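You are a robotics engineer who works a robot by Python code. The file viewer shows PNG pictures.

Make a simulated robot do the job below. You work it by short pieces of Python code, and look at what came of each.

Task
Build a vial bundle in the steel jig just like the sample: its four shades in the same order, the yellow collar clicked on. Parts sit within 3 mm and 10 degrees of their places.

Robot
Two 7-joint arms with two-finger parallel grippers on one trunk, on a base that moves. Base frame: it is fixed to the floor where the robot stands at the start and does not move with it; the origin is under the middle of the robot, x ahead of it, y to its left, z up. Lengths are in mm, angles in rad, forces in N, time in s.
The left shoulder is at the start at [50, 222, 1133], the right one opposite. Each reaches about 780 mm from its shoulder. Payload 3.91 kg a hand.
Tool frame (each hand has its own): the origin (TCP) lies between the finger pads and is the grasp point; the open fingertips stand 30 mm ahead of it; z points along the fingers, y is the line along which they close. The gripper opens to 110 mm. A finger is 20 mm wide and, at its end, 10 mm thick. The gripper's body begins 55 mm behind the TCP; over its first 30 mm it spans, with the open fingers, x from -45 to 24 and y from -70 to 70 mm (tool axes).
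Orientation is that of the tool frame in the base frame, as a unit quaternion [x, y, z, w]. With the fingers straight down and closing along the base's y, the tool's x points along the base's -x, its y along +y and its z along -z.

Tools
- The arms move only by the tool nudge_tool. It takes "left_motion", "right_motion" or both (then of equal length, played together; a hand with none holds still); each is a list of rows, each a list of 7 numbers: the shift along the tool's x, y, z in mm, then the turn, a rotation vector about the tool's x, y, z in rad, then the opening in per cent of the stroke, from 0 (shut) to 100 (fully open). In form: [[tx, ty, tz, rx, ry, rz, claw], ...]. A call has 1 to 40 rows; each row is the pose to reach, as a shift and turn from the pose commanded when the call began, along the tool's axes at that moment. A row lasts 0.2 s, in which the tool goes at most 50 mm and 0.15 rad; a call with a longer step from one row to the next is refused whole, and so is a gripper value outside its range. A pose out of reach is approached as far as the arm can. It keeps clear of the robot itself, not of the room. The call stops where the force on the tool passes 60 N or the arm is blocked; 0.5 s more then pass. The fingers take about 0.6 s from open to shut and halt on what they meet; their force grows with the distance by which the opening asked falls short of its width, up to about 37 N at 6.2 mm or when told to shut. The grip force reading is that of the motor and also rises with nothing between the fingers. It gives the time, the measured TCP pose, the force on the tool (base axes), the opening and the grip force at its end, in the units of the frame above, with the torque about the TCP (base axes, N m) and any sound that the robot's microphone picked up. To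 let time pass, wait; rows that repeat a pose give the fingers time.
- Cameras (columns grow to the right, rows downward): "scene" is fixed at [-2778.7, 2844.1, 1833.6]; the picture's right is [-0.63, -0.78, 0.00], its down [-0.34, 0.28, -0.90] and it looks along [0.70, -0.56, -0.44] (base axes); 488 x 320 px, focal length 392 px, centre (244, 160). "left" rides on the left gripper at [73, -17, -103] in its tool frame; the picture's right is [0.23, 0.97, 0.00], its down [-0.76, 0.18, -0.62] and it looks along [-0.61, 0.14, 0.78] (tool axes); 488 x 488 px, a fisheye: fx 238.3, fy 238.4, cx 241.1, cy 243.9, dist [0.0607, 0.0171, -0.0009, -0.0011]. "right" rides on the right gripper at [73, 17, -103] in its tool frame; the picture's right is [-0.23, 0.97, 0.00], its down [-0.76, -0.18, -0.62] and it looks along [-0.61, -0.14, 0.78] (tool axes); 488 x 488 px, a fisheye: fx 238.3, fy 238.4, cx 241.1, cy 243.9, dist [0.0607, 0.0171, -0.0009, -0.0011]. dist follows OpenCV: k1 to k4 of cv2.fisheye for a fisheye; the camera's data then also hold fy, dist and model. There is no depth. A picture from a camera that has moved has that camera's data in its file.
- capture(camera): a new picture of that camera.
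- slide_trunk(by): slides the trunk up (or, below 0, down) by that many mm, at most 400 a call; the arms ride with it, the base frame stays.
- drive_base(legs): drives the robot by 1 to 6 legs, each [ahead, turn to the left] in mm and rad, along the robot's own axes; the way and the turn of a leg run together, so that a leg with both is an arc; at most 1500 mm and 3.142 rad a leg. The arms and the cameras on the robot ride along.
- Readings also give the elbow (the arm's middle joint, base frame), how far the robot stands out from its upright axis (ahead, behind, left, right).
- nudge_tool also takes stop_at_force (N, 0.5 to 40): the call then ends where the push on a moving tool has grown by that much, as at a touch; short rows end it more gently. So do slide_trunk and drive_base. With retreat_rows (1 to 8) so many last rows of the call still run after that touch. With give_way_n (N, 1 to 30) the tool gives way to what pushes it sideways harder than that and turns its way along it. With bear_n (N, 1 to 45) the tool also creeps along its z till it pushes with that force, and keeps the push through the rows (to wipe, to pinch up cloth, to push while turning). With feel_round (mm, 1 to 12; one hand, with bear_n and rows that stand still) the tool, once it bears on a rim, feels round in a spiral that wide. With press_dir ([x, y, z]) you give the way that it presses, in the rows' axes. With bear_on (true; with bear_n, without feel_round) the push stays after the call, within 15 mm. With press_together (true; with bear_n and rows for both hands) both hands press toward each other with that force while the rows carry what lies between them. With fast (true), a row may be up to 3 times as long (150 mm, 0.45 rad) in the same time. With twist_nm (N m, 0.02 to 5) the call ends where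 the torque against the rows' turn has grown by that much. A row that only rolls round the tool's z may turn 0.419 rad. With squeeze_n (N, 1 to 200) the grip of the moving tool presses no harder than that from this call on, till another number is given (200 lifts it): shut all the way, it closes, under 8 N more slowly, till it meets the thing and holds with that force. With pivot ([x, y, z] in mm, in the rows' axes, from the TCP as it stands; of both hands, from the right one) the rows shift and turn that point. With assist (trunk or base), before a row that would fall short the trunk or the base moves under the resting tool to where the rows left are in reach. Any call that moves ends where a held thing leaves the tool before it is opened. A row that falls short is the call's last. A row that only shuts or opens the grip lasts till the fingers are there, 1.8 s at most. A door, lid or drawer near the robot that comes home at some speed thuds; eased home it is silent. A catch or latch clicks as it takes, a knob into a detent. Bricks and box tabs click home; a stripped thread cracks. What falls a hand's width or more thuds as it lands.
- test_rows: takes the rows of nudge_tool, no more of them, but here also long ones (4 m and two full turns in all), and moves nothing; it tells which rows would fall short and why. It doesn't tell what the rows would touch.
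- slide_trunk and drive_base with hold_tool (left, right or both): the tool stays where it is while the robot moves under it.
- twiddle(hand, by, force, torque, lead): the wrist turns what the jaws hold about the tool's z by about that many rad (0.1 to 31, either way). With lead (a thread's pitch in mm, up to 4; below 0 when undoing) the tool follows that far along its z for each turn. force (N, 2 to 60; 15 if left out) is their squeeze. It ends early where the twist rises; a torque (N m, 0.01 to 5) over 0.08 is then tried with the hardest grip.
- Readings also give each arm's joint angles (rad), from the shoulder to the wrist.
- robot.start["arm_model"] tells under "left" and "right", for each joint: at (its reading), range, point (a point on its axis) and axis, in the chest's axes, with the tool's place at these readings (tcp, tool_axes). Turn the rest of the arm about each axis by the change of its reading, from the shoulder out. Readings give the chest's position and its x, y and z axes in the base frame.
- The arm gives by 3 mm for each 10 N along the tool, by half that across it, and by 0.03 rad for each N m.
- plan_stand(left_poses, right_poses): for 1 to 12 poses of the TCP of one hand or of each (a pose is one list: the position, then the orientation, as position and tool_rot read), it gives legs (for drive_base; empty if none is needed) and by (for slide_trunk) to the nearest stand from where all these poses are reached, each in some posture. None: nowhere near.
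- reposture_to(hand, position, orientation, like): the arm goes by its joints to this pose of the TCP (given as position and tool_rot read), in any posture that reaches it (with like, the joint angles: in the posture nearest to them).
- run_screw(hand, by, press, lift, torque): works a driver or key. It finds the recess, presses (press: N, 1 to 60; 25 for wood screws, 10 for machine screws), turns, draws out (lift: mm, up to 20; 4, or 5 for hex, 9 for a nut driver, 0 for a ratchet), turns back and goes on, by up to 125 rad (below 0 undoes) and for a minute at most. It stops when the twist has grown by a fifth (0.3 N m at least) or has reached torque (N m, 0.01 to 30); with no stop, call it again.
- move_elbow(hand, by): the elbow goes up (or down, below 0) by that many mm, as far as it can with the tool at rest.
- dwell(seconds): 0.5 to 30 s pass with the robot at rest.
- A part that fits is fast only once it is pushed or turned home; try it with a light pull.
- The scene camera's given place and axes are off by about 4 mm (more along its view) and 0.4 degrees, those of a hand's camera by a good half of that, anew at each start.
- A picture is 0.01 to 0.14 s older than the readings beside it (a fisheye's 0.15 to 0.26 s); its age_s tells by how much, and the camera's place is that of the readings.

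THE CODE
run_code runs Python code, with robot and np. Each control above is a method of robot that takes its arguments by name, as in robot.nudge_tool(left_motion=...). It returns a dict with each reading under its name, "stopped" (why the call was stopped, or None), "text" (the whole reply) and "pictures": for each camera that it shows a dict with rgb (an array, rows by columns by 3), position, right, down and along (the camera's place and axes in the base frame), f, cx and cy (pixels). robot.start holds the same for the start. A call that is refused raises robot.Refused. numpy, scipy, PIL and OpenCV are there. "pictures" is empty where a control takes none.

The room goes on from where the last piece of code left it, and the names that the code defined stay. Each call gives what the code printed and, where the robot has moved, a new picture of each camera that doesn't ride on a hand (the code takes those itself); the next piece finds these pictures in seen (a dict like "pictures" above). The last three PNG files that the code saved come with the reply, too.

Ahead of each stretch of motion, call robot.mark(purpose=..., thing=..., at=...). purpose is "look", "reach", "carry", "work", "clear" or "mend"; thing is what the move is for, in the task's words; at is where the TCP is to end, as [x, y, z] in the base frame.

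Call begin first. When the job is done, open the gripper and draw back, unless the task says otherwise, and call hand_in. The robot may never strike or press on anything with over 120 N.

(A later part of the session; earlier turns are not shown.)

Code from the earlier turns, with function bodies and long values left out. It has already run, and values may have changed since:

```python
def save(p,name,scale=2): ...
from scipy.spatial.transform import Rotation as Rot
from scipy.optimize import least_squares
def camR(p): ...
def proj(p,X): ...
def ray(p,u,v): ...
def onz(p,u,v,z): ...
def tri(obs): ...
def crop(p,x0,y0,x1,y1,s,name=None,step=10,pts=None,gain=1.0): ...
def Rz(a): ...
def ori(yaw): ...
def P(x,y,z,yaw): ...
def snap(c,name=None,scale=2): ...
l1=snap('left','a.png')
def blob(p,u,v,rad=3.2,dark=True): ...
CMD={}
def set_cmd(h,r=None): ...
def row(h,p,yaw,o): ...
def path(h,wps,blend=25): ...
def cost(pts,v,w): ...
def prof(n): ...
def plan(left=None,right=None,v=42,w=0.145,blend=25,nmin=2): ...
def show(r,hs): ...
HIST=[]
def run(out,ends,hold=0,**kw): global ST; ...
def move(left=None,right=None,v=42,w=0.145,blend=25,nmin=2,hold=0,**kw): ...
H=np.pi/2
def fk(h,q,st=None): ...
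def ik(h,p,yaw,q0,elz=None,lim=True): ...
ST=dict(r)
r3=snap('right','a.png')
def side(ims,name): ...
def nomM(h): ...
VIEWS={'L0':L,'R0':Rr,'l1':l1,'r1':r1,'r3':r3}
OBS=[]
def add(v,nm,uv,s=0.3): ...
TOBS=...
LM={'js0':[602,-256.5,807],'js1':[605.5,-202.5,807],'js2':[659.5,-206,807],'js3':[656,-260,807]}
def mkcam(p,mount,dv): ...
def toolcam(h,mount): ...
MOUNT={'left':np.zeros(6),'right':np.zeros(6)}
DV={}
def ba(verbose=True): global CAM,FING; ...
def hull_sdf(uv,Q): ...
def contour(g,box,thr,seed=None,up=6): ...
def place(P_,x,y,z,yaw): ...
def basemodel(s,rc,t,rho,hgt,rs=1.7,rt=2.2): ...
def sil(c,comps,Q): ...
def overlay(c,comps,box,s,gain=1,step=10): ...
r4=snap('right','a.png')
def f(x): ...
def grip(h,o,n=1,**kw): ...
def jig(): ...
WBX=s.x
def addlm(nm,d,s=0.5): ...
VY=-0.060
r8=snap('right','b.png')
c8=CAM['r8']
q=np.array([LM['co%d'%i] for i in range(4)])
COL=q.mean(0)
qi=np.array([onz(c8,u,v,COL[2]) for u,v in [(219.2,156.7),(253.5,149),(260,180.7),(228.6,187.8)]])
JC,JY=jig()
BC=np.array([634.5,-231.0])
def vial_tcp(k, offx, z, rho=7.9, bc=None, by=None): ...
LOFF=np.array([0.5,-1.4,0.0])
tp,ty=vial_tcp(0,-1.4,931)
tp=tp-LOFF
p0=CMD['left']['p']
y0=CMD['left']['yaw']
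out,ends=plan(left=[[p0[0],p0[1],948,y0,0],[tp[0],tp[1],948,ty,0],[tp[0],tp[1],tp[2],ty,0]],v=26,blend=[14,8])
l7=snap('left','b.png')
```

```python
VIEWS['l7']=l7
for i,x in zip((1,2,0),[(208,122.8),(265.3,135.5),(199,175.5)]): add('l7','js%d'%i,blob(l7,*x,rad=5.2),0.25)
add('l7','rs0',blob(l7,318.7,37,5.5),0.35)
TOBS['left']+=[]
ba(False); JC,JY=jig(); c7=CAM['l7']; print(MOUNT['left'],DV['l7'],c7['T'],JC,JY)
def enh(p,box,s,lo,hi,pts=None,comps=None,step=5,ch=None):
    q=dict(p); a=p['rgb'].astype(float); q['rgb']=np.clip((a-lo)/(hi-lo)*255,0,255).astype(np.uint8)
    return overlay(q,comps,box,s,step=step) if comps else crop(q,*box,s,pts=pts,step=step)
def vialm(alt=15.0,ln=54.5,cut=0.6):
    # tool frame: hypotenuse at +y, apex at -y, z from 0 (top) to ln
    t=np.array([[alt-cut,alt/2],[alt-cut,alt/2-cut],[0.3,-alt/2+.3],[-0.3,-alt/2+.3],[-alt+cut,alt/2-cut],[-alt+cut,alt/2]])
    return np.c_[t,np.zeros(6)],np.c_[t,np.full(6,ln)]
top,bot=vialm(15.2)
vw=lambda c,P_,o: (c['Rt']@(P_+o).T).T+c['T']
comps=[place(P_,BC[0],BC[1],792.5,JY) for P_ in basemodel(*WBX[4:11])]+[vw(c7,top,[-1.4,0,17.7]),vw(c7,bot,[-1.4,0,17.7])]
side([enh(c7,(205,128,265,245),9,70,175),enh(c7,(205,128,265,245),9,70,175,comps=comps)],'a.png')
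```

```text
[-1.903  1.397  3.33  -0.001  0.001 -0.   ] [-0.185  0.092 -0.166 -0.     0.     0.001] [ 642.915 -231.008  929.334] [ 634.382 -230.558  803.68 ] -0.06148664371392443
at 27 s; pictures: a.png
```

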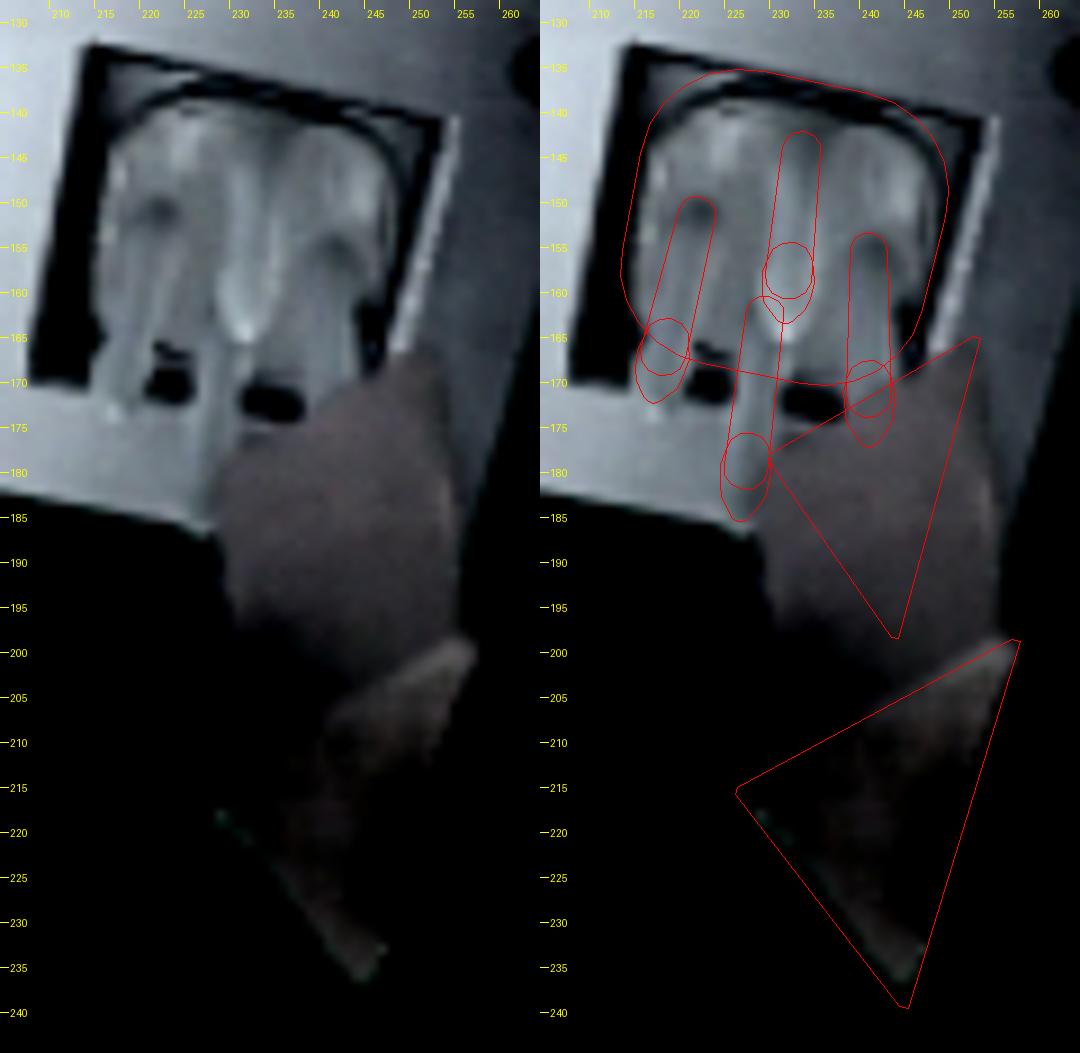

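```python
for z in (848.5,849.5,850.5,851.5):
    a=onz(c7,231.8,164.4,z); b=onz(c7,217.3,173.3,z)
    e1=np.array([np.cos(JY),np.sin(JY),0]); e2=np.array([-np.sin(JY),np.cos(JY),0])
    print(z,a,b,'centre',a-9.72*e2,b+9.72*e1,np.linalg.norm(a-b))
# tips in r4 by the same rule (highlight), to check the model's height
print(onz(CAM['r4'],222.5,220,WBX[2]+WBX[8]), place(np.array([-9.72,0,WBX[8]]),*WBX[:4]))
for z in (794,795,796,797): print(z,[onz(c7,u,v,z).round(1) for u,v in [(232,139.3),(214.8,155),(248.3,155)]])
print([onz(c7,u,v,803).round(1) for u,v in [(213.7,132.3),(255.7,140.5),(207.5,170)]])
side([enh(l7,(205,128,260,195),15,50,160)],'a.png')
crop(l7,280,195,370,305,8,'b.png',gain=1.5)
```

```text
848.5 [ 635.449 -223.298  848.5  ] [ 625.058 -232.53   848.5  ] centre [ 634.852 -232.999  848.5  ] [ 634.759 -233.127  848.5  ] 13.900466021056834
849.5 [ 635.43  -222.944  849.5  ] [ 625.096 -232.125  849.5  ] centre [ 634.833 -232.645  849.5  ] [ 634.797 -232.722  849.5  ] 13.823544000735128
850.5 [ 635.41 -222.59  850.5 ] [ 625.134 -231.72   850.5  ] centre [ 634.813 -232.291  850.5  ] [ 634.835 -232.317  850.5  ] 13.74662198041325
851.5 [ 635.391 -222.236  851.5  ] [ 625.172 -231.315  851.5  ] centre [ 634.794 -231.937  851.5  ] [ 634.874 -231.912  851.5  ] 13.669699960091318
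[ 596.414 -361.097  836.886] [ 596.219 -361.219  836.886]
794 [array([ 632.8, -216.6,  794. ]), array([ 618.1, -235.2,  794. ]), array([ 651.3, -230. ,  794. ])]
795 [array([ 632.8, -216.4,  795. ]), array([ 618.2, -234.9,  795. ]), array([ 651.3, -229.7,  795. ])]
796 [array([ 632.8, -216.1,  796. ]), array([ 618.3, -234.5,  796. ]), array([ 651.2, -229.4,  796. ])]
797 [array([ 632.8, -215.9,  797. ]), array([ 618.3, -234.2,  797. ]), array([ 651.1, -229.1,  797. ])]
[array([ 615. , -210.2,  803. ]), array([ 654.9, -211.9,  803. ]), array([ 613.2, -248.8,  803. ])]
at 27 s; pictures: a.png, b.png
```

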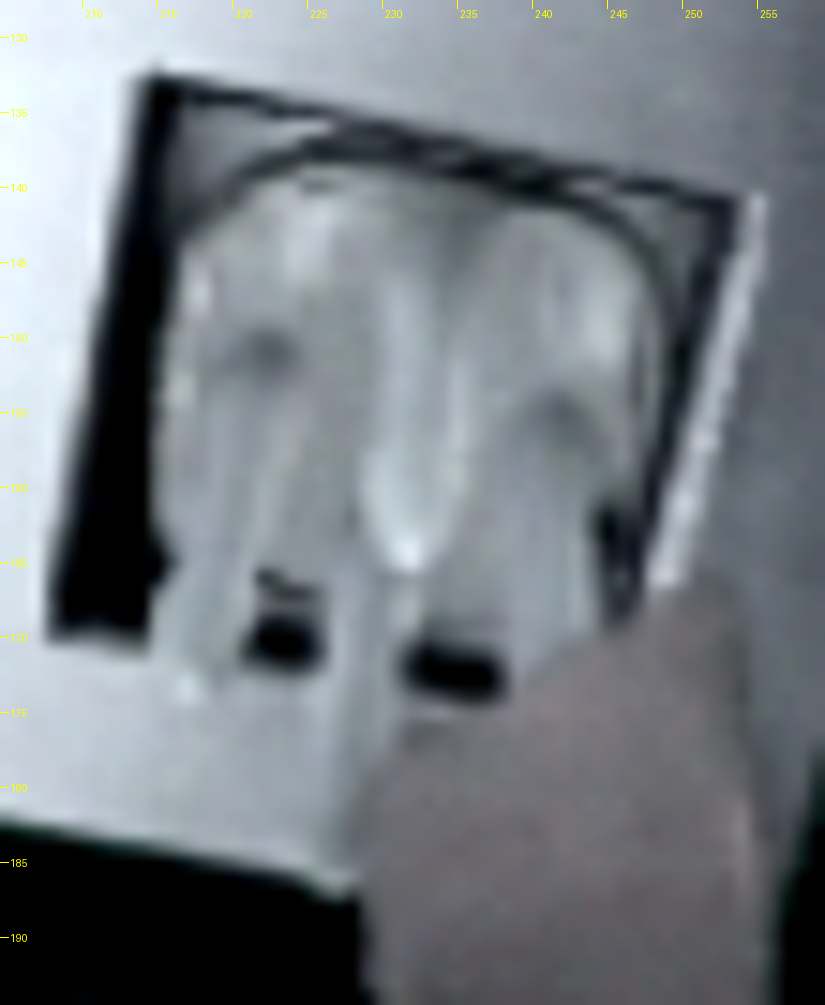

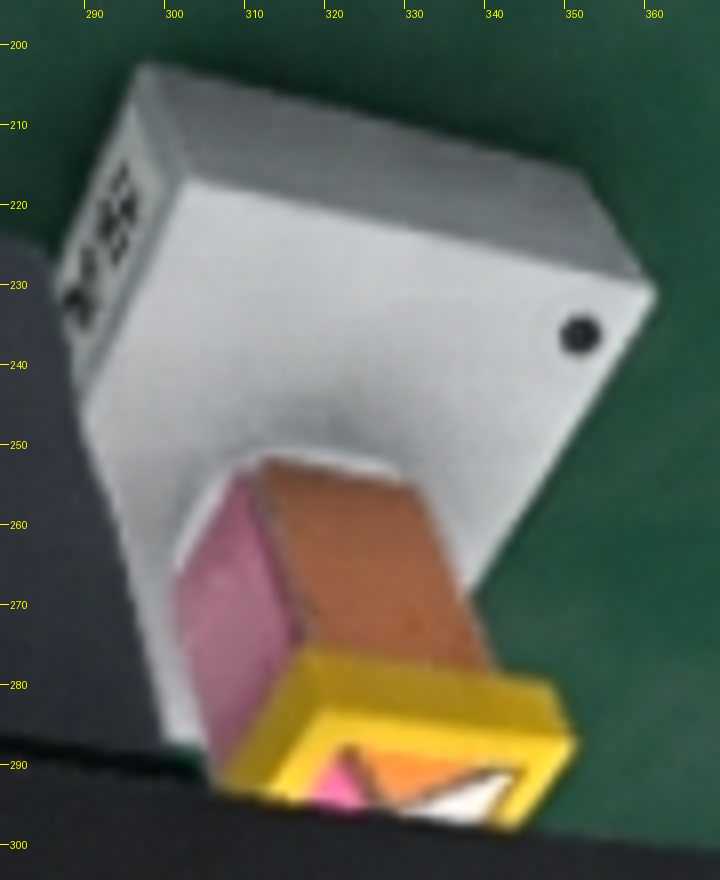

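```python
BC=np.array([634.8,-232.3])
def descend(h,dxy,z_meas_goal,zf=4,force=3,v=5,dyaw=0,**kw):
    c=CMD[h]; p0=c['p'].copy(); dz=z_meas_goal-ST[h+'_position'][2]
    a=p0+[dxy[0],dxy[1],-zf]; b=p0+[dxy[0],dxy[1],dz]; yw=c['yaw']+dyaw
    zoff=ST[h+'_position'][2]-p0[2]
    r=move(**{h:[[*a,yw,c['o']],[*b,yw,c['o']]]},v=v,blend=1,stop_at_force=force,**kw)
    if r['stopped']: CMD[h]['p']=np.array([b[0],b[1],r[h+'_position'][2]])
    return r
robot.mark(purpose='carry',thing='white vial onto the far stem',at=[642.8,-231.5,884])
r=descend('left',(-0.1,-0.3),884)
l8=snap('left'); crop(l8,175,120,305,260,7,'a.png',gain=1.5)
```

```text
t 28.5 stopped stopped in row 5 (left hand): the force on the tool changed by as much as was asked; the commanded pose now lies on the row's line, as far along as the tool got ["left joints allow a turn about the tool's z of: [5.934, 0.0]", "stopped in row 5 (left hand): the force on the tool changed by as much as was asked; the commanded pose now lies on the row's line, as far along as the tool got"]
left pos [642.6, -230.3, 921.7] err [0. 0. 0.] [ 0.003 -0.    -0.005] F [0.4, 1.1, 1.0] T [0.0, -0.01, -0.01] w 15.3 22.4 j [1.597, -0.105, -1.696, 1.138, -1.492, 1.468, 2.991]
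at 28 s; pictures: scene, a.png
```

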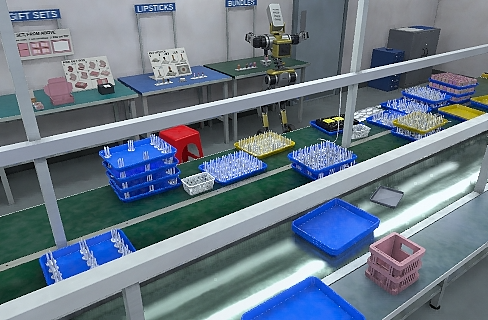

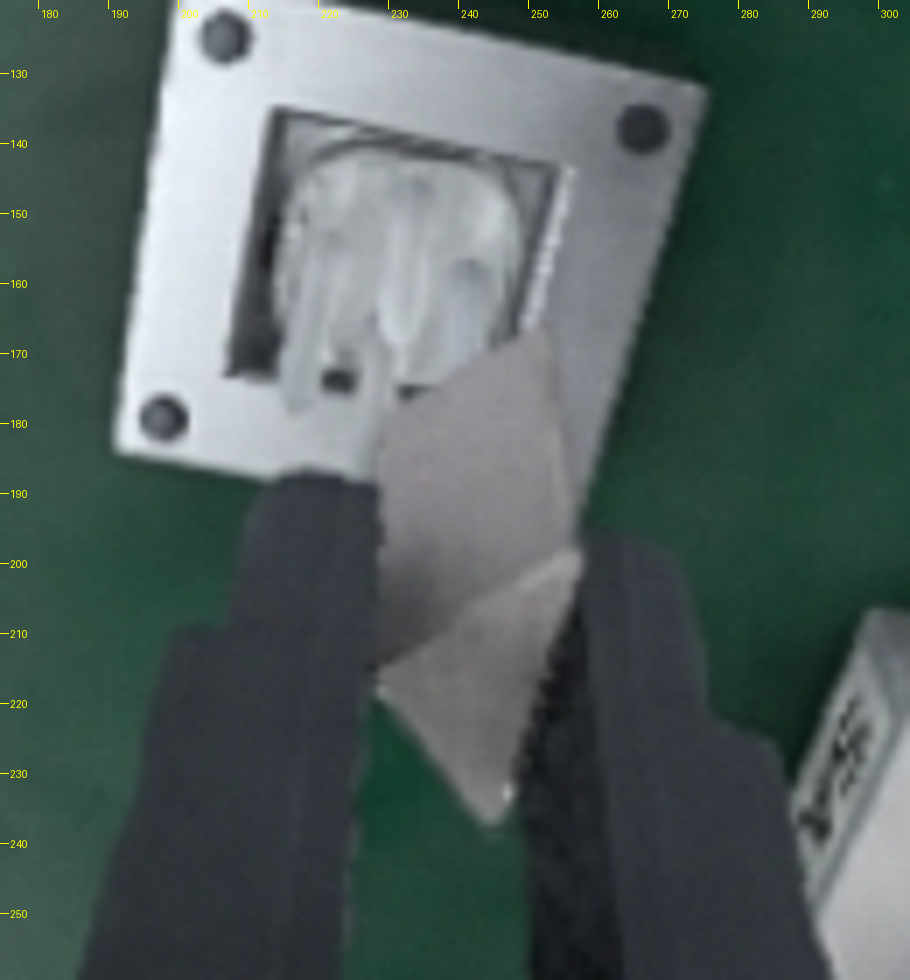

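```python
VIEWS['l8']=l8
for i,x in zip((1,2,0),[(207,125),(266.4,138),(198,179)]): add('l8','js%d'%i,blob(l8,*x,rad=5.4),0.25)
ba(False); JC,JY=jig(); c8=CAM['l8']; print(DV['l8'],c8['T'],CAM['l7']['T'])
side([enh(l8,(205,130,262,200),12,50,165),enh(l7,(296,245,356,302),12,20,170)],'a.png')
side([enh(l1,(62,178,108,220),14,10,150),enh(r4,(405,245,482,335),7,10,230)],'b.png')
```

```text
[ 0.118 -0.103 -0.223 -0.    -0.     0.   ] [ 642.718 -230.403  921.477] [ 642.874 -230.94   929.409]
at 28 s; pictures: a.png, b.png
```

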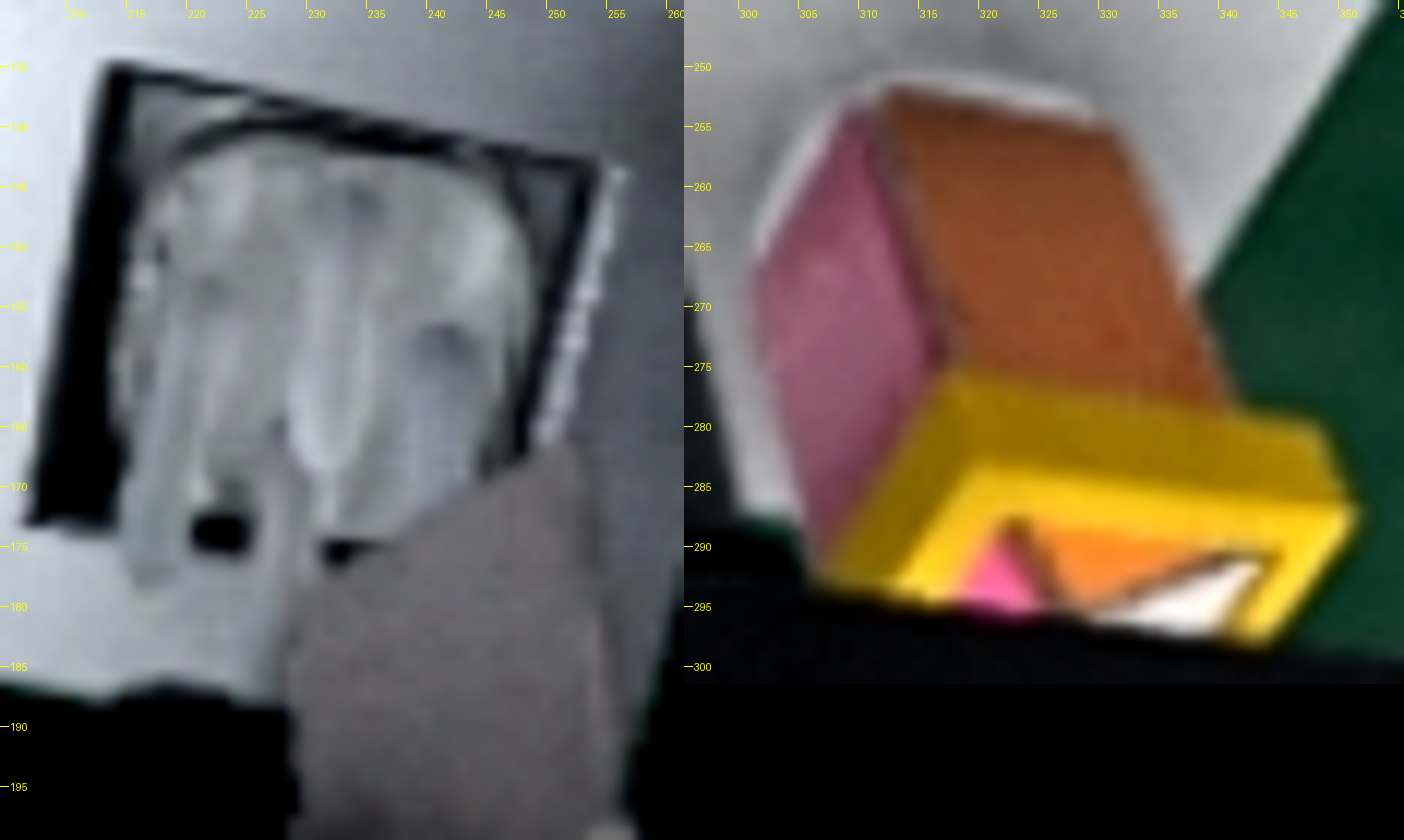

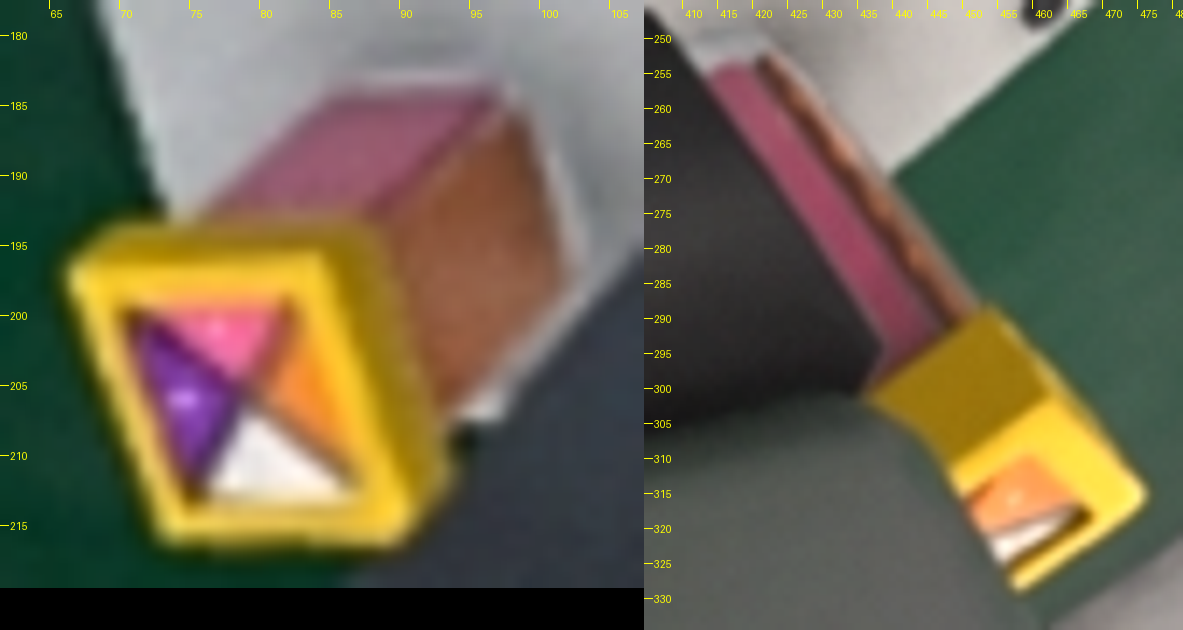

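```python
c=CAM
sNL=tri([(c['l7'],319.5,283.3),(c['r4'],463,302),(c['l1'],84.5,195.5),(c['L0'],35.5,252)]); sFL=tri([(c['l7'],352,287.3),(c['r4'],476.5,315.3),(c['l1'],90.5,216.3),(c['L0'],39.5,265)])
sNLb=tri([(c['l7'],318,275.7),(c['r4'],453.5,288),(c['l1'],88.3,193.3)])
print(sNL,sFL,sNLb,sep='\n')
o1=tri([(c['l7'],311.3,251.7),(c['l1'],98,185.3),(c['r4'],421.7,252.3)]); o2=tri([(c['l7'],331.3,255.2),(c['l1'],102.3,197.5)])
k1=tri([(c['l7'],309.3,253),(c['l1'],97,183.7),(c['r4'],418.5,253.3)]); k2=tri([(c['l7'],301,266.5),(c['l1'],85,184.5)])
print(o1,o2,k1,k2,sep='\n')
e1=np.array([np.cos(JY),np.sin(JY),0]); e2=np.array([-np.sin(JY),np.cos(JY),0])
SC=(sNL[0]+sFL[0])/2-20*e2; print('sample centre',SC,[((x[0]-SC)@e1,(x[0]-SC)@e2) for x in (o1,o2,k1,k2)])
print('plinth top',tri([(c['l7'],*blob(l7,352,236.3,4)),(c['r4'],*blob(r4,462,245.7,4.5)),(c['r3'],*blob(r3,405.3,187.2,3.8))]))
for z in (849,850,851):
    a=onz(c8,231.6,167.5,z); b=onz(c8,216.8,177.7,z); print(z,a-9.72*e2,b+9.72*e1)
top,bot=vialm(15.5,cut=0.7)
comps=[place(P_,BC[0],BC[1],793.3,JY) for P_ in basemodel(*WBX[4:11])]+[vw(c8,top,[-1.2,0,17.7]),vw(c8,bot,[-1.2,0,17.7])]
side([enh(c8,(205,128,265,245),9,30,165),enh(c8,(205,128,265,245),9,30,165,comps=comps)],'a.png')
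```

```text
(array([ 738.384, -317.157,  873.439]), [array([ 0.5, -0.5]), array([-0.5, -2.2]), array([ 0. , -0.1]), array([-0.8,  0.4])])
(array([ 778.257, -319.751,  873.818]), [array([0.4, 0.3]), array([-0.4, -0.2]), array([ 0.6, -0.4]), array([-0.4,  0.1])])
(array([ 739.967, -317.673,  862.312]), [array([ 0.6, -0.3]), array([-0. , -0.2]), array([-0.4, -0.2])])
(array([ 743.974, -321.358,  820.629]), [array([0.7, 0.8]), array([ 0.2, -0.5]), array([-0.2, -0.2])])
(array([ 772.419, -324.555,  816.832]), [array([ 0. , -0.1]), array([-0.,  0.])])
(array([ 741.422, -323.141,  820.774]), [array([0.3, 0.4]), array([-0.1, -0.1]), array([-0.1, -0.8])])
(array([ 753.216, -373.579,  789.936]), [array([-0.5,  0.4]), array([0.4, 0.2])])
sample centre [ 757.085 -338.415  873.628] [(np.float64(-14.139431608293005), np.float64(16.215391401815186)), (np.float64(14.448559136486747), np.float64(14.78099505634771)), (np.float64(-16.57716854552365), np.float64(14.278073464116549)), (np.float64(-1.688955937961464), np.float64(-35.335448820680625))]
plinth top (array([ 789.526, -295.095,  813.625]), [array([0. , 0.1]), array([-0.1, -0.1]), array([ 0.1, -0.1])])
849 [ 634.765 -231.922  849.   ] [ 634.983 -232.822  849.   ]
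850 [ 634.744 -231.553  850.   ] [ 635.021 -232.396  850.   ]
851 [ 634.723 -231.185  851.   ] [ 635.058 -231.969  851.   ]
at 28 s; pictures: a.png
```

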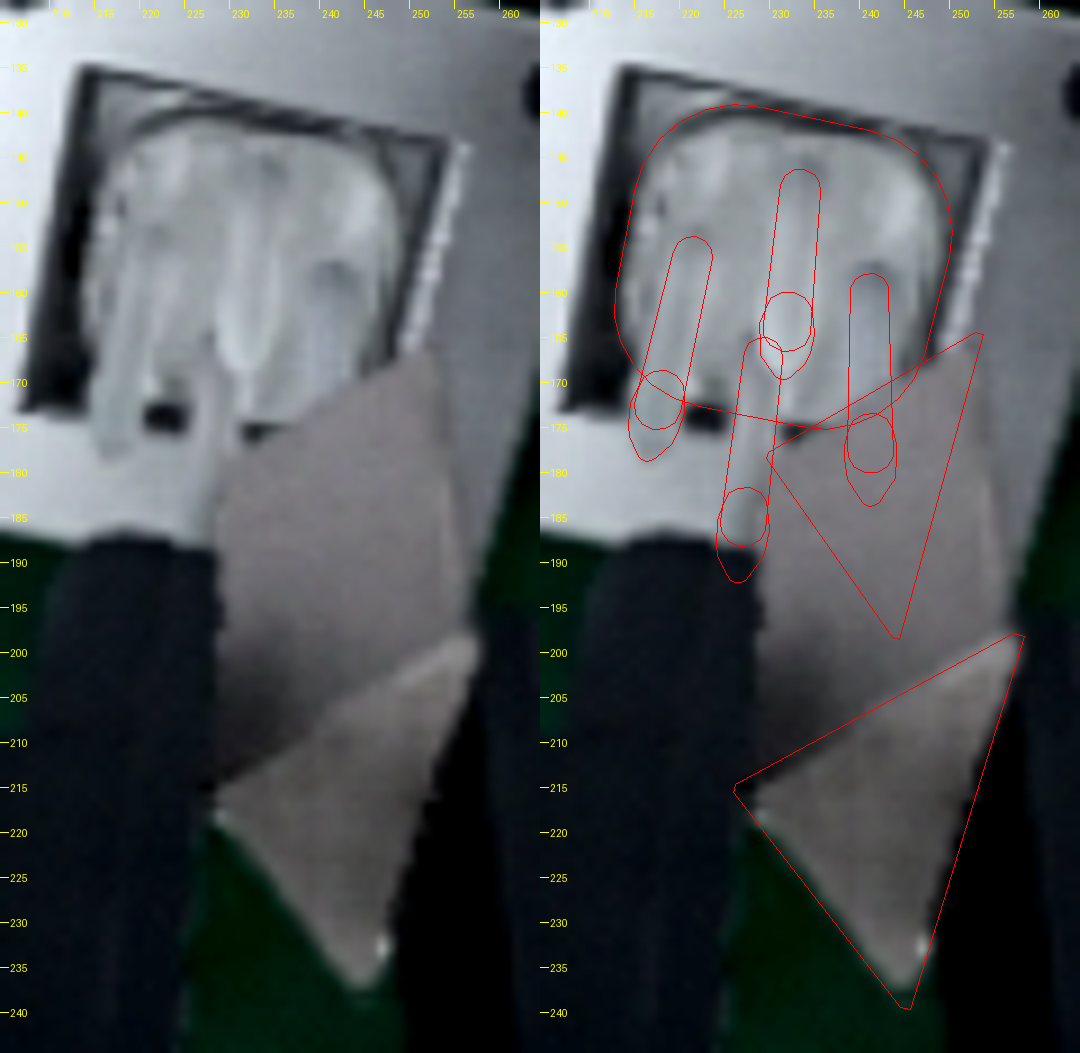

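```python
# commanded pose after the stop: on the row's line at the tool's height
print(CMD['left'])
p0=CMD['left']['p'].copy(); yw=CMD['left']['yaw']
robot.mark(purpose='mend',thing='white vial onto the far stem',at=[643.4,-231.4,924])
r=move(left=[[p0[0],p0[1],p0[2]+2,yw,0],[p0[0]+0.7,p0[1]-1.0,p0[2]+2.5,yw,0]],v=2,blend=0.5,hold=1)
l9=snap('left')
VIEWS['l9']=l9
for i,x in zip((1,2,0),[(207,124),(266,137),(198,178)]): add('l9','js%d'%i,blob(l9,*x,rad=5.4),0.25)
ba(False); c9=CAM['l9']; print(c9['T'])
comps=[place(P_,634.85,-232.1,793.3,JY) for P_ in basemodel(*WBX[4:11])]+[vw(c9,top,[-1.2,0,17.7]),vw(c9,bot,[-1.2,0,17.7])]
side([enh(c9,(205,128,265,245),9,30,165),enh(c9,(205,128,265,245),9,30,165,comps=comps)],'a.png')
```

```text
{'p': array([ 641.87, -228.98,  921.7 ]), 'yaw': np.float64(4.651946848457614), 'o': np.float64(0.0)}
t 29.2 stopped None ["left joints allow a turn about the tool's z of: [5.934, 0.0]"]
left pos [641.3, -230.7, 924.5] err [-1.27 -0.72  0.3 ] [ 0.003 -0.    -0.006] F [-0.8, -0.4, 0.4] T [0.02, -0.03, 0.02] w 15.3 22.0 j [1.6, -0.11, -1.693, 1.127, -1.489, 1.473, 2.986]
[ 642.052 -231.243  924.332]
at 29 s; pictures: scene, a.png
```

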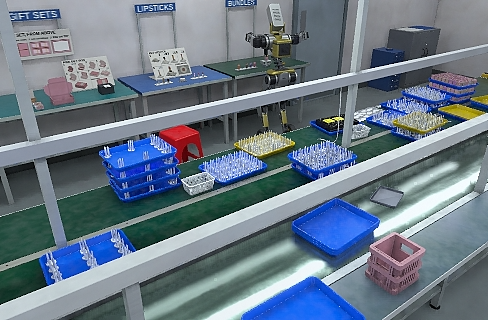

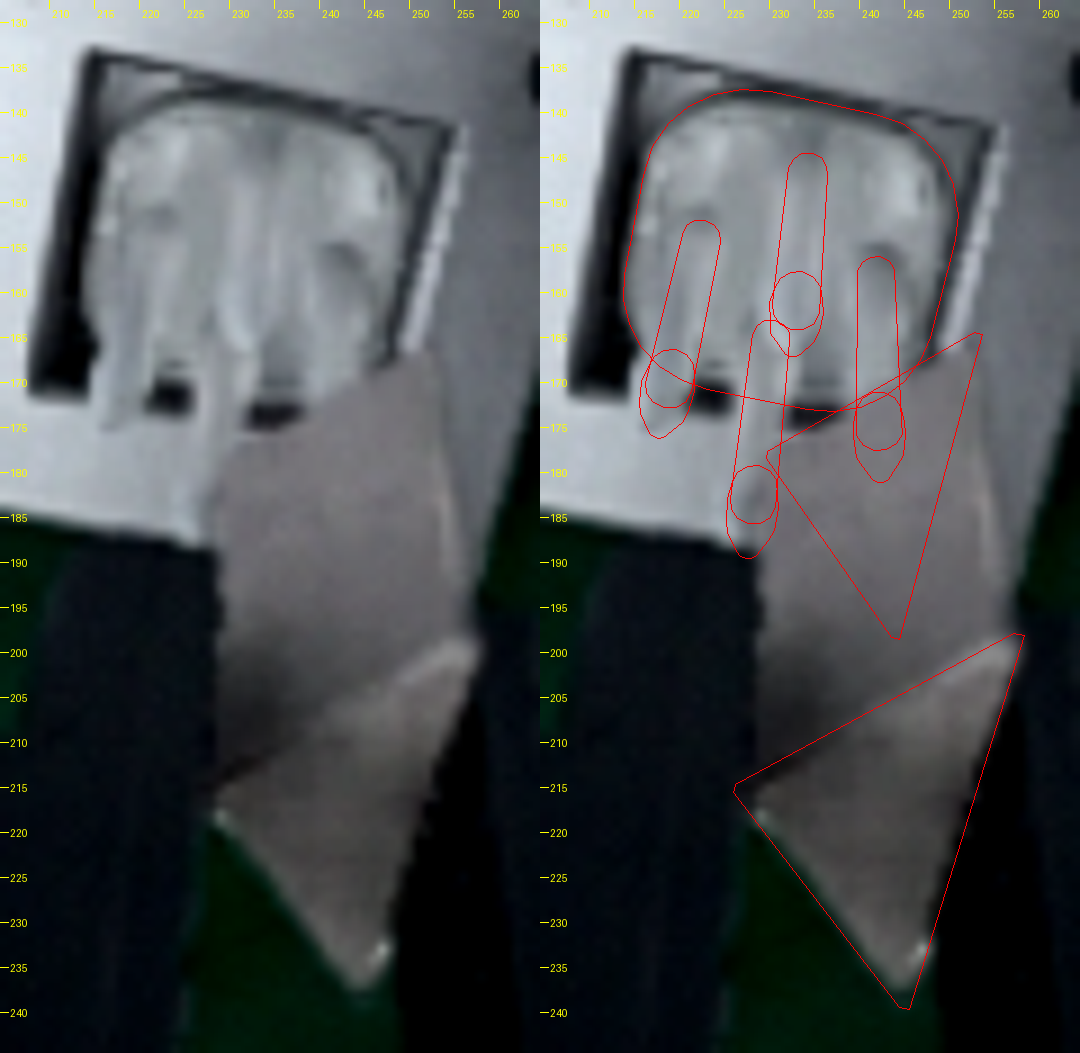

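```python
for r in HIST:
    s=''
    for h in ('left','right'):
        P_,R_,e=fk(h,r[h+'_joint angles'],r); s+=' | %s rd %s fk-rd %s'%(h[0],r[h+'_position'],(P_-r[h+'_position']).round(1))
    print(r['clock'],r['chest position'],np.array(r['chest axes'])[[0,0,1],[1,2,2]],s)
for v in ('l4','l5','l7','l8','l9'):
    p=VIEWS[v]; print(v,p['tcp'],CAM[v]['T'],p['position']-Rot.from_quat(p['q']).apply([73,-17,-103]),[ (round(o[2],2),round(o[3],2)) for o in OBS if o[0]==v and o[1].startswith('js')])
```

```text
6.7 [222.8, -26.9, 1134.5] [-0.246 -0.     0.   ]  | l rd [665.7, -60.1, 1091.5] fk-rd [-0.4  1.8  0.4] | r rd [597.8, -360.7, 950.0] fk-rd [0.2 0.6 1.1]
10.1 [222.9, -28.7, 1132.9] [-0.246  0.     0.   ]  | l rd [680.1, 82.0, 915.3] fk-rd [-0.6 -1.8 -0.2] | r rd [606.9, -361.7, 837.5] fk-rd [-0.3 -0.2  1.7]
11.4 [222.9, -28.6, 1132.9] [-0.246  0.     0.   ]  | l rd [680.2, 81.9, 915.6] fk-rd [-0.6 -1.9  0.2] | r rd [606.8, -361.7, 837.4] fk-rd [-0.2 -0.1  1.8]
13.5 [223.8, -27.1, 1131.2] [-0.246  0.     0.   ]  | l rd [680.2, 81.9, 915.6] fk-rd [ 0.6 -0.1 -0.8] | r rd [634.2, -228.1, 868.0] fk-rd [ 1.2  0.8 -0.1]
15.8 [223.8, -27.0, 1131.1] [-0.246  0.    -0.   ]  | l rd [680.1, 82.0, 915.5] fk-rd [ 0.7 -0.2 -0.8] | r rd [635.6, -232.7, 850.9] fk-rd [0.3 1.9 0.5]
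16.5 [223.8, -27.0, 1131.2] [-0.246  0.     0.   ]  | l rd [680.2, 81.9, 915.6] fk-rd [ 0.6 -0.  -0.8] | r rd [635.6, -232.8, 850.9] fk-rd [0.3 2.  0.6]
19.7 [223.4, -27.7, 1133.6] [-0.246  0.     0.   ]  | l rd [683.4, 81.1, 860.2] fk-rd [0.8 2.3 1. ] | r rd [611.4, -481.0, 880.3] fk-rd [ 0.9 -0.3  0.6]
20.9 [223.4, -27.7, 1133.6] [-0.246  0.     0.   ]  | l rd [683.5, 81.1, 860.2] fk-rd [0.7 2.3 1. ] | r rd [611.5, -480.9, 880.4] fk-rd [ 1.3 -0.5  1.4]
27.0 [223.7, -28.0, 1135.0] [-0.246  0.     0.   ]  | l rd [643.1, -231.1, 929.5] fk-rd [0.1 0.7 1.3] | r rd [611.4, -480.9, 880.4] fk-rd [ 1.1 -0.3 -0.4]
28.5 [223.6, -28.0, 1134.9] [-0.246  0.     0.   ]  | l rd [642.6, -230.3, 921.7] fk-rd [ 0.3  0.2 -0.2] | r rd [611.4, -480.9, 880.3] fk-rd [ 0.9 -0.  -0.4]
29.2 [223.7, -28.0, 1135.0] [-0.246  0.    -0.   ]  | l rd [641.3, -230.7, 924.5] fk-rd [ 2.7 -0.4 -0.7] | r rd [611.5, -480.9, 880.4] fk-rd [ 1.  -0.3 -0.4]
l4 [680.1  82.  915.3] [680.085  80.533 915.085] [679.381  80.925 913.942] []
l5 [683.4  81.1 860.2] [683.59   81.566 860.442] [683.388  81.343 860.042] []
l7 [ 643.1 -231.1  929.5] [ 642.716 -230.786  929.462] [ 642.629 -231.059  930.993] [(208.31, 122.93), (265.57, 135.73), (199.45, 175.51)]
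l8 [ 642.6 -230.3  921.7] [ 642.562 -230.255  921.519] [ 642.129 -229.059  921.193] [(207.11, 124.9), (266.48, 138.1), (198.24, 179.31)]
l9 [ 641.3 -230.7  924.5] [ 642.052 -231.243  924.332] [ 643.321 -230.177  924.092] [(207.93, 123.21), (266.88, 136.16), (198.99, 177.33)]
at 29 s; pictures: none, as the robot has not moved
```

```python
def locate(p,pts,sp=0.8,sr=0.002):
    # pts: list of (world point, uv, sigma)
    def f(x):
        c=mkcam(p,MOUNT[p['cam']],x); return np.r_[x[:3]/sp,x[3:]/sr,((proj(c,[a for a,b,s in pts])-np.array([b for a,b,s in pts]))/np.array([s for a,b,s in pts])[:,None]).ravel()]
    s=least_squares(f,np.zeros(6),x_scale=[1,1,1,.002,.002,.002]); c=mkcam(p,MOUNT[p['cam']],s.x); c['res']=s.fun[6:]; c['dv']=s.x; return c
for v in ('l7','l8','l9'):
    c=locate(VIEWS[v],[(LM[o[1]],o[2:4],0.15) for o in OBS if o[0]==v and o[1].startswith('js')])
    print(v,c['T'],'bore',c['T']+c['Rt']@[-1.2,1.2,72.2],c['res'].round(1),c['dv'][3:]*1000)
print('stem',np.array([634.85,-232.1,850])+9.72*e1)
```

```text
l7 [ 642.727 -230.643  929.653] bore [ 643.798 -231.726  857.449] [ 0.5 -0.1 -0.5 -1.   0.   1.1] [-0.181  0.774  1.508]
l8 [ 642.568 -230.341  921.014] bore [ 643.68  -231.431  848.811] [ 0.7  0.4 -0.6 -0.6 -0.1  0.2] [-0.259  0.21   0.603]
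l9 [ 642.132 -231.5    923.46 ] bore [ 643.302 -232.625  851.258] [ 0.7  0.2 -1.  -0.2  0.5  0.1] [-0.731 -0.621  0.615]
stem [ 644.551 -232.7    850.   ]
at 29 s; pictures: none, as the robot has not moved
```

```python
robot.mark(purpose='carry',thing='white vial onto the far stem',at=[643.4,-231.4,912])
r=descend('left',(0.7,0.0),913,zf=0.7,force=6,v=1.6)
def jigsnap(h,name=None,rad=5.5,ids=(0,1,2,3)):
    p=snap(h); c=mkcam(p,MOUNT[h],np.zeros(6)); pts=[]
    for i in ids:
        X=LM['js%d'%i]; uv=proj(c,X); rr=1.3*4.1*238/np.linalg.norm(X-c['position'])*1.0
        try: b=blob(p,*uv,rad=rr)
        except Exception as e: continue
        if np.linalg.norm(b-uv)<3.5: pts.append((X,b,0.15))
    c=locate(p,pts); c['pts']=pts; print('T',c['T'],'n',len(pts),'res',c['res'].round(1)); return c
c10=jigsnap('left',ids=(0,1,2)); print('bore',c10['T']+c10['Rt']@[-1.2,1.2,72.2])
enh(c10,(190,120,290,250),8,20,175).save('a.png')
```

```text
t 31.5 stopped None ["left joints allow a turn about the tool's z of: [5.934, 0.0]"]
left pos [642.3, -232.3, 912.2] err [-0.97 -2.32 -0.5 ] [ 0.003 -0.    -0.005] F [1.0, 0.8, -0.2] T [-0.01, -0.04, -0.02] w 15.3 22.1 j [1.58, -0.112, -1.707, 1.124, -1.501, 1.454, 2.985]
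T [ 643.482 -231.412  912.46 ] n 3 res [-0.1  0.9  0.5 -0.1 -0.1 -0.8]
bore [ 644.637 -232.475  840.257]
at 32 s; pictures: scene, a.png
```

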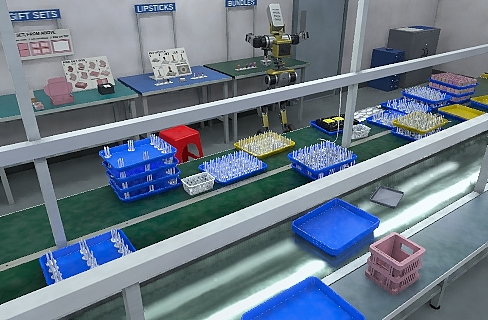

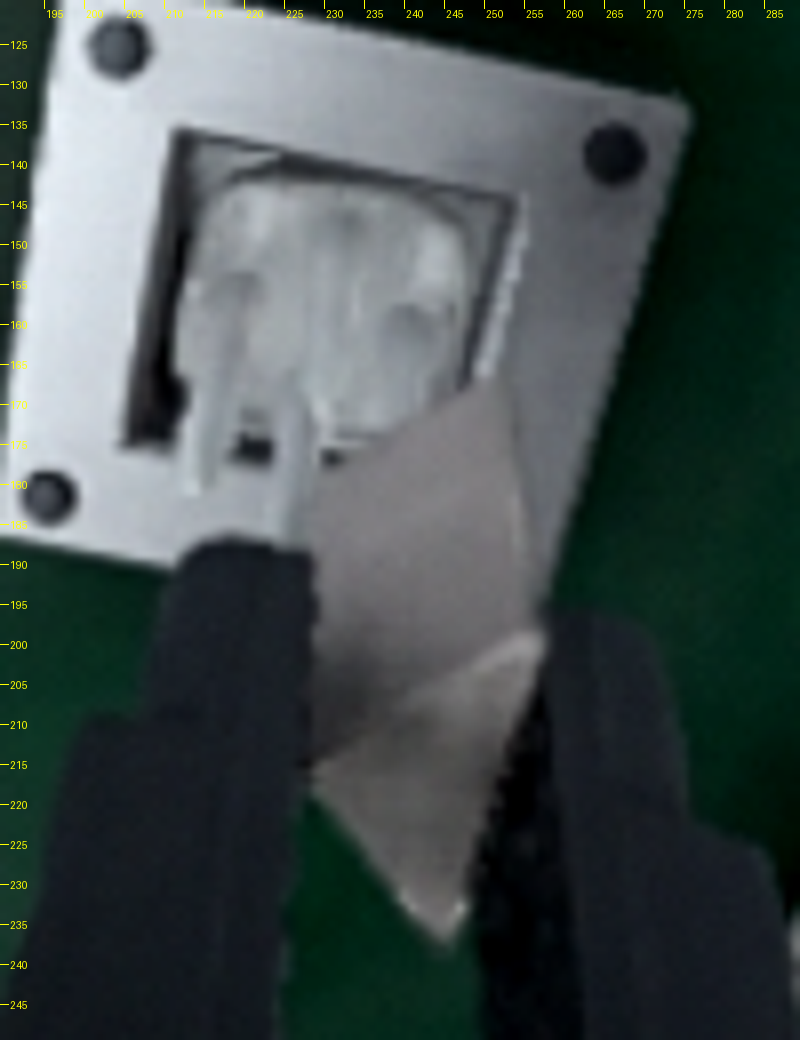

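```python
robot.mark(purpose='carry',thing='white vial onto the far stem',at=[643.4,-231.4,883.5])
r=descend('left',(0,0),883.3,zf=1,force=6,v=5)
c11=jigsnap('left',ids=(0,1,2)); print('bore',c11['T']+c11['Rt']@[-1.2,1.2,72.2])
enh(c11,(175,120,295,250),8,20,175).save('a.png')
```

```text
t 33.4 stopped None ["left joints allow a turn about the tool's z of: [5.934, 0.0]"]
left pos [643.9, -230.4, 885.0] err [ 0.63 -0.42  1.2 ] [ 0.003 -0.    -0.005] F [0.1, 0.8, -0.1] T [-0.02, -0.01, 0.01] w 15.3 21.6 j [1.531, -0.12, -1.738, 1.105, -1.531, 1.41, 2.979]
T [ 643.666 -231.019  884.866] n 3 res [-0.7 -0.   0.7  0.7 -0.1 -0.6]
bore [ 644.761 -232.127  812.663]
at 33 s; pictures: scene, a.png
```

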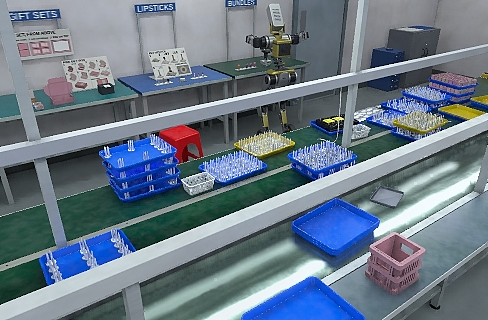

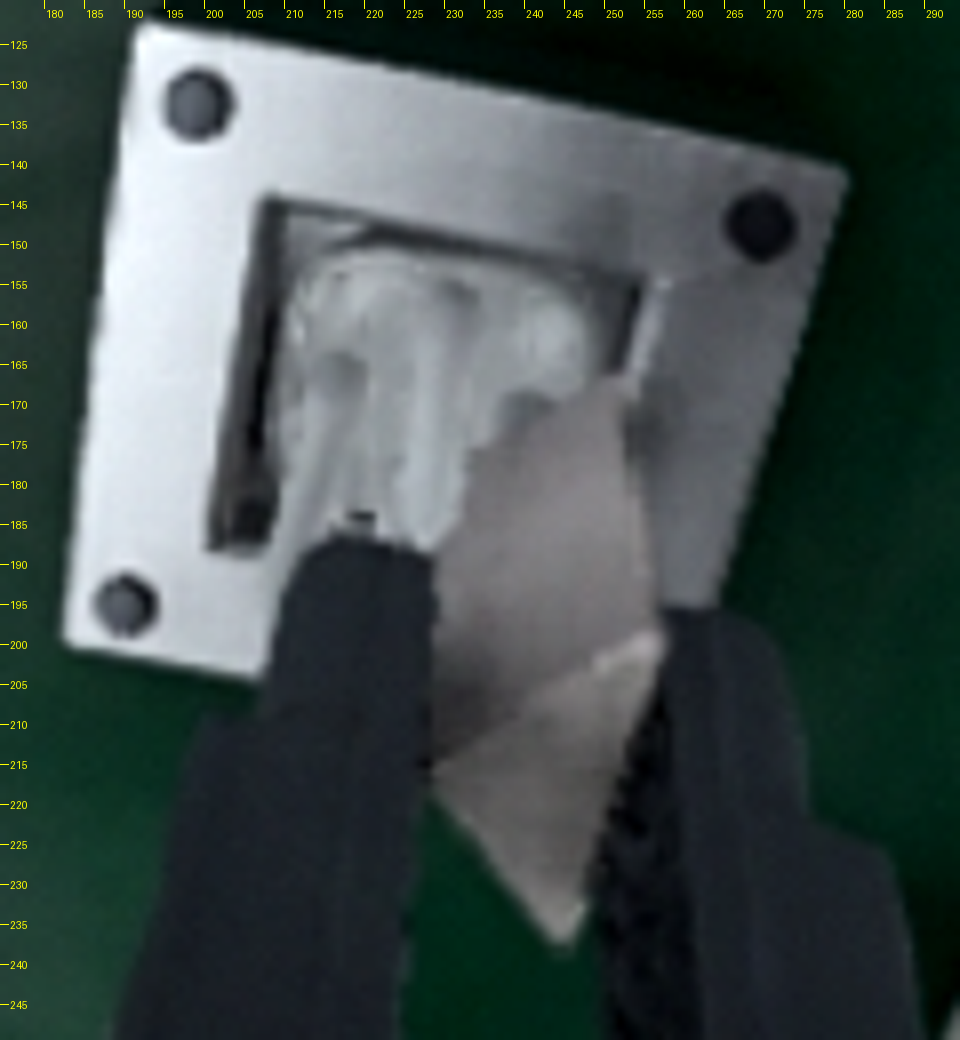

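```python
robot.mark(purpose='clear',thing='white vial',at=[643.6,-231,885])
r=grip('left',28)
c12=jigsnap('left',ids=(0,1,2))
def seated(k,bc,by,z,dyaw=0):
    a=by+k*H; yw=a-H+dyaw; R_=ori(yw); o=np.r_[bc+9.72*np.array([np.cos(a),np.sin(a)]),z]
    return [R_.apply(P_+[0,-1.2,0])+o for P_ in (top,bot)]
side([enh(c12,(185,130,285,230),7,20,175),enh(c12,(185,130,285,230),7,20,175,comps=seated(0,np.array([634.8,-232.0]),JY,851.5))],'a.png')
```

```text
t 34.0 stopped None ["left joints allow a turn about the tool's z of: [5.934, 0.0]"]
left pos [643.5, -230.9, 884.9] err [ 0.23 -0.92  1.1 ] [ 0.003 -0.    -0.005] F [-0.8, 0.6, 0.8] T [0.01, -0.01, 0.01] w 31.2 0.1 j [1.531, -0.122, -1.738, 1.103, -1.531, 1.41, 2.979]
T [ 643.08  -231.801  883.698] n 2 res [ 0.8  0.1 -0.9 -0. ]
at 34 s; pictures: scene, a.png
```

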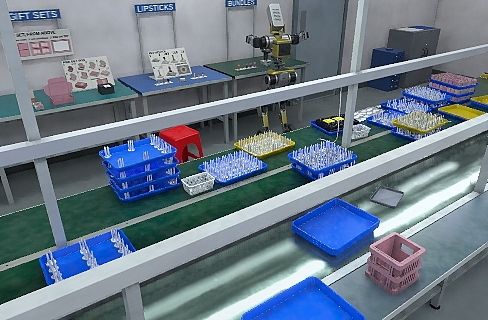

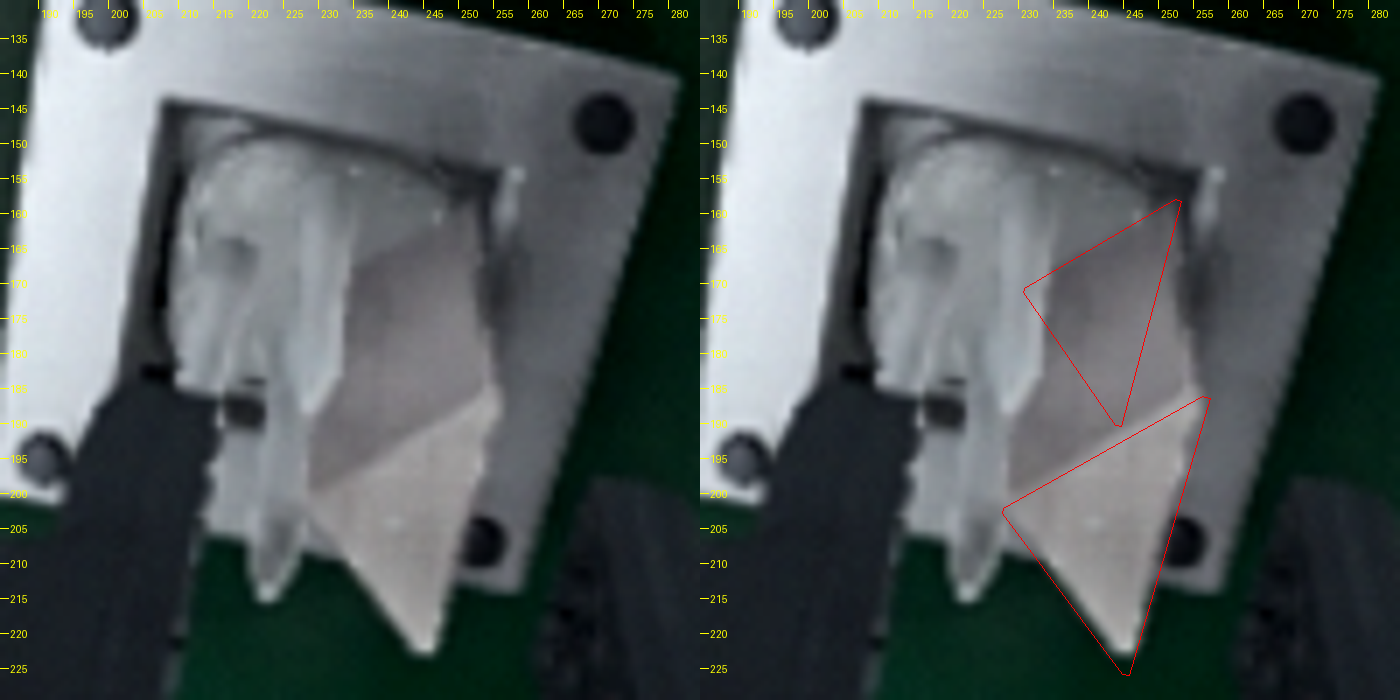

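```python
pts=[(LM['js1'],blob(c12,199.7,132.3,6.3),.15),(LM['js2'],blob(c12,270.8,147.3,6.3),.15),(LM['js0'],np.array([190.8,195.3]),.5),(LM['js3'],np.array([253,207]),.5)]
c12=locate(c12|{'position':None},pts); print(c12['T'],c12['res'].round(1))
for z in (850,851):
    print(z,'dot',onz(c12,240.8,204.2,z),'right tip',onz(c12,222.8,214,z),'left tip',onz(c12,229,187,z),[onz(c12,u,v,z).round(1) for u,v in [(256,185),(245.3,223.7),(227.7,201)]])
GP={'orange':np.array([687.4,138.8]),'purple':np.array([677.1,-26.9]),'pink':np.array([673.7,-82.0])}
p0=CMD['left']['p']; y0=CMD['left']['yaw']; g=GP['orange']-[0.4,-1.5]; yv=VY+H+0.004
robot.mark(purpose='reach',thing='orange vial',at=[687.4,138.8,861])
r=move(left=[[p0[0],p0[1],912,y0,28],[g[0],g[1],912,yv,28],[g[0],g[1],861,yv,28]],v=28,blend=[14,20],hold=1)
l13=snap('left'); crop(l13,180,60,320,260,5,'a.png',gain=1.5)
```

```text
[ 643.096 -231.813  883.651] [ 0.5  0.1 -1.   0.1  0.6 -0.5  0.7  0.1]
850 dot [ 644.247 -232.769  850.   ] right tip [ 633.835 -241.831  850.   ] left tip [ 635.205 -222.072  850.   ] [array([ 651.2, -218.1,  850. ]), array([ 649.6, -247. ,  850. ]), array([ 635.7, -231.8,  850. ])]
851 dot [ 644.157 -232.224  851.   ] right tip [ 633.822 -241.218  851.   ] left tip [ 635.183 -221.608  851.   ] [array([ 651. , -217.6,  851. ]), array([ 649.5, -246.3,  851. ]), array([ 635.7, -231.3,  851. ])]
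t 39.6 stopped None ["left joints allow a turn about the tool's z of: [2.443, -3.491]"]
left pos [687.4, 139.0, 861.6] err [ 0.4 -1.3  0.6] [ 0.     0.    -0.003] F [-0.3, -0.1, -0.2] T [0.0, -0.01, 0.04] w 31.2 0.2 j [1.513, 1.065, -1.789, 1.901, -1.686, 1.326, -0.525]
at 40 s; pictures: scene, a.png
```

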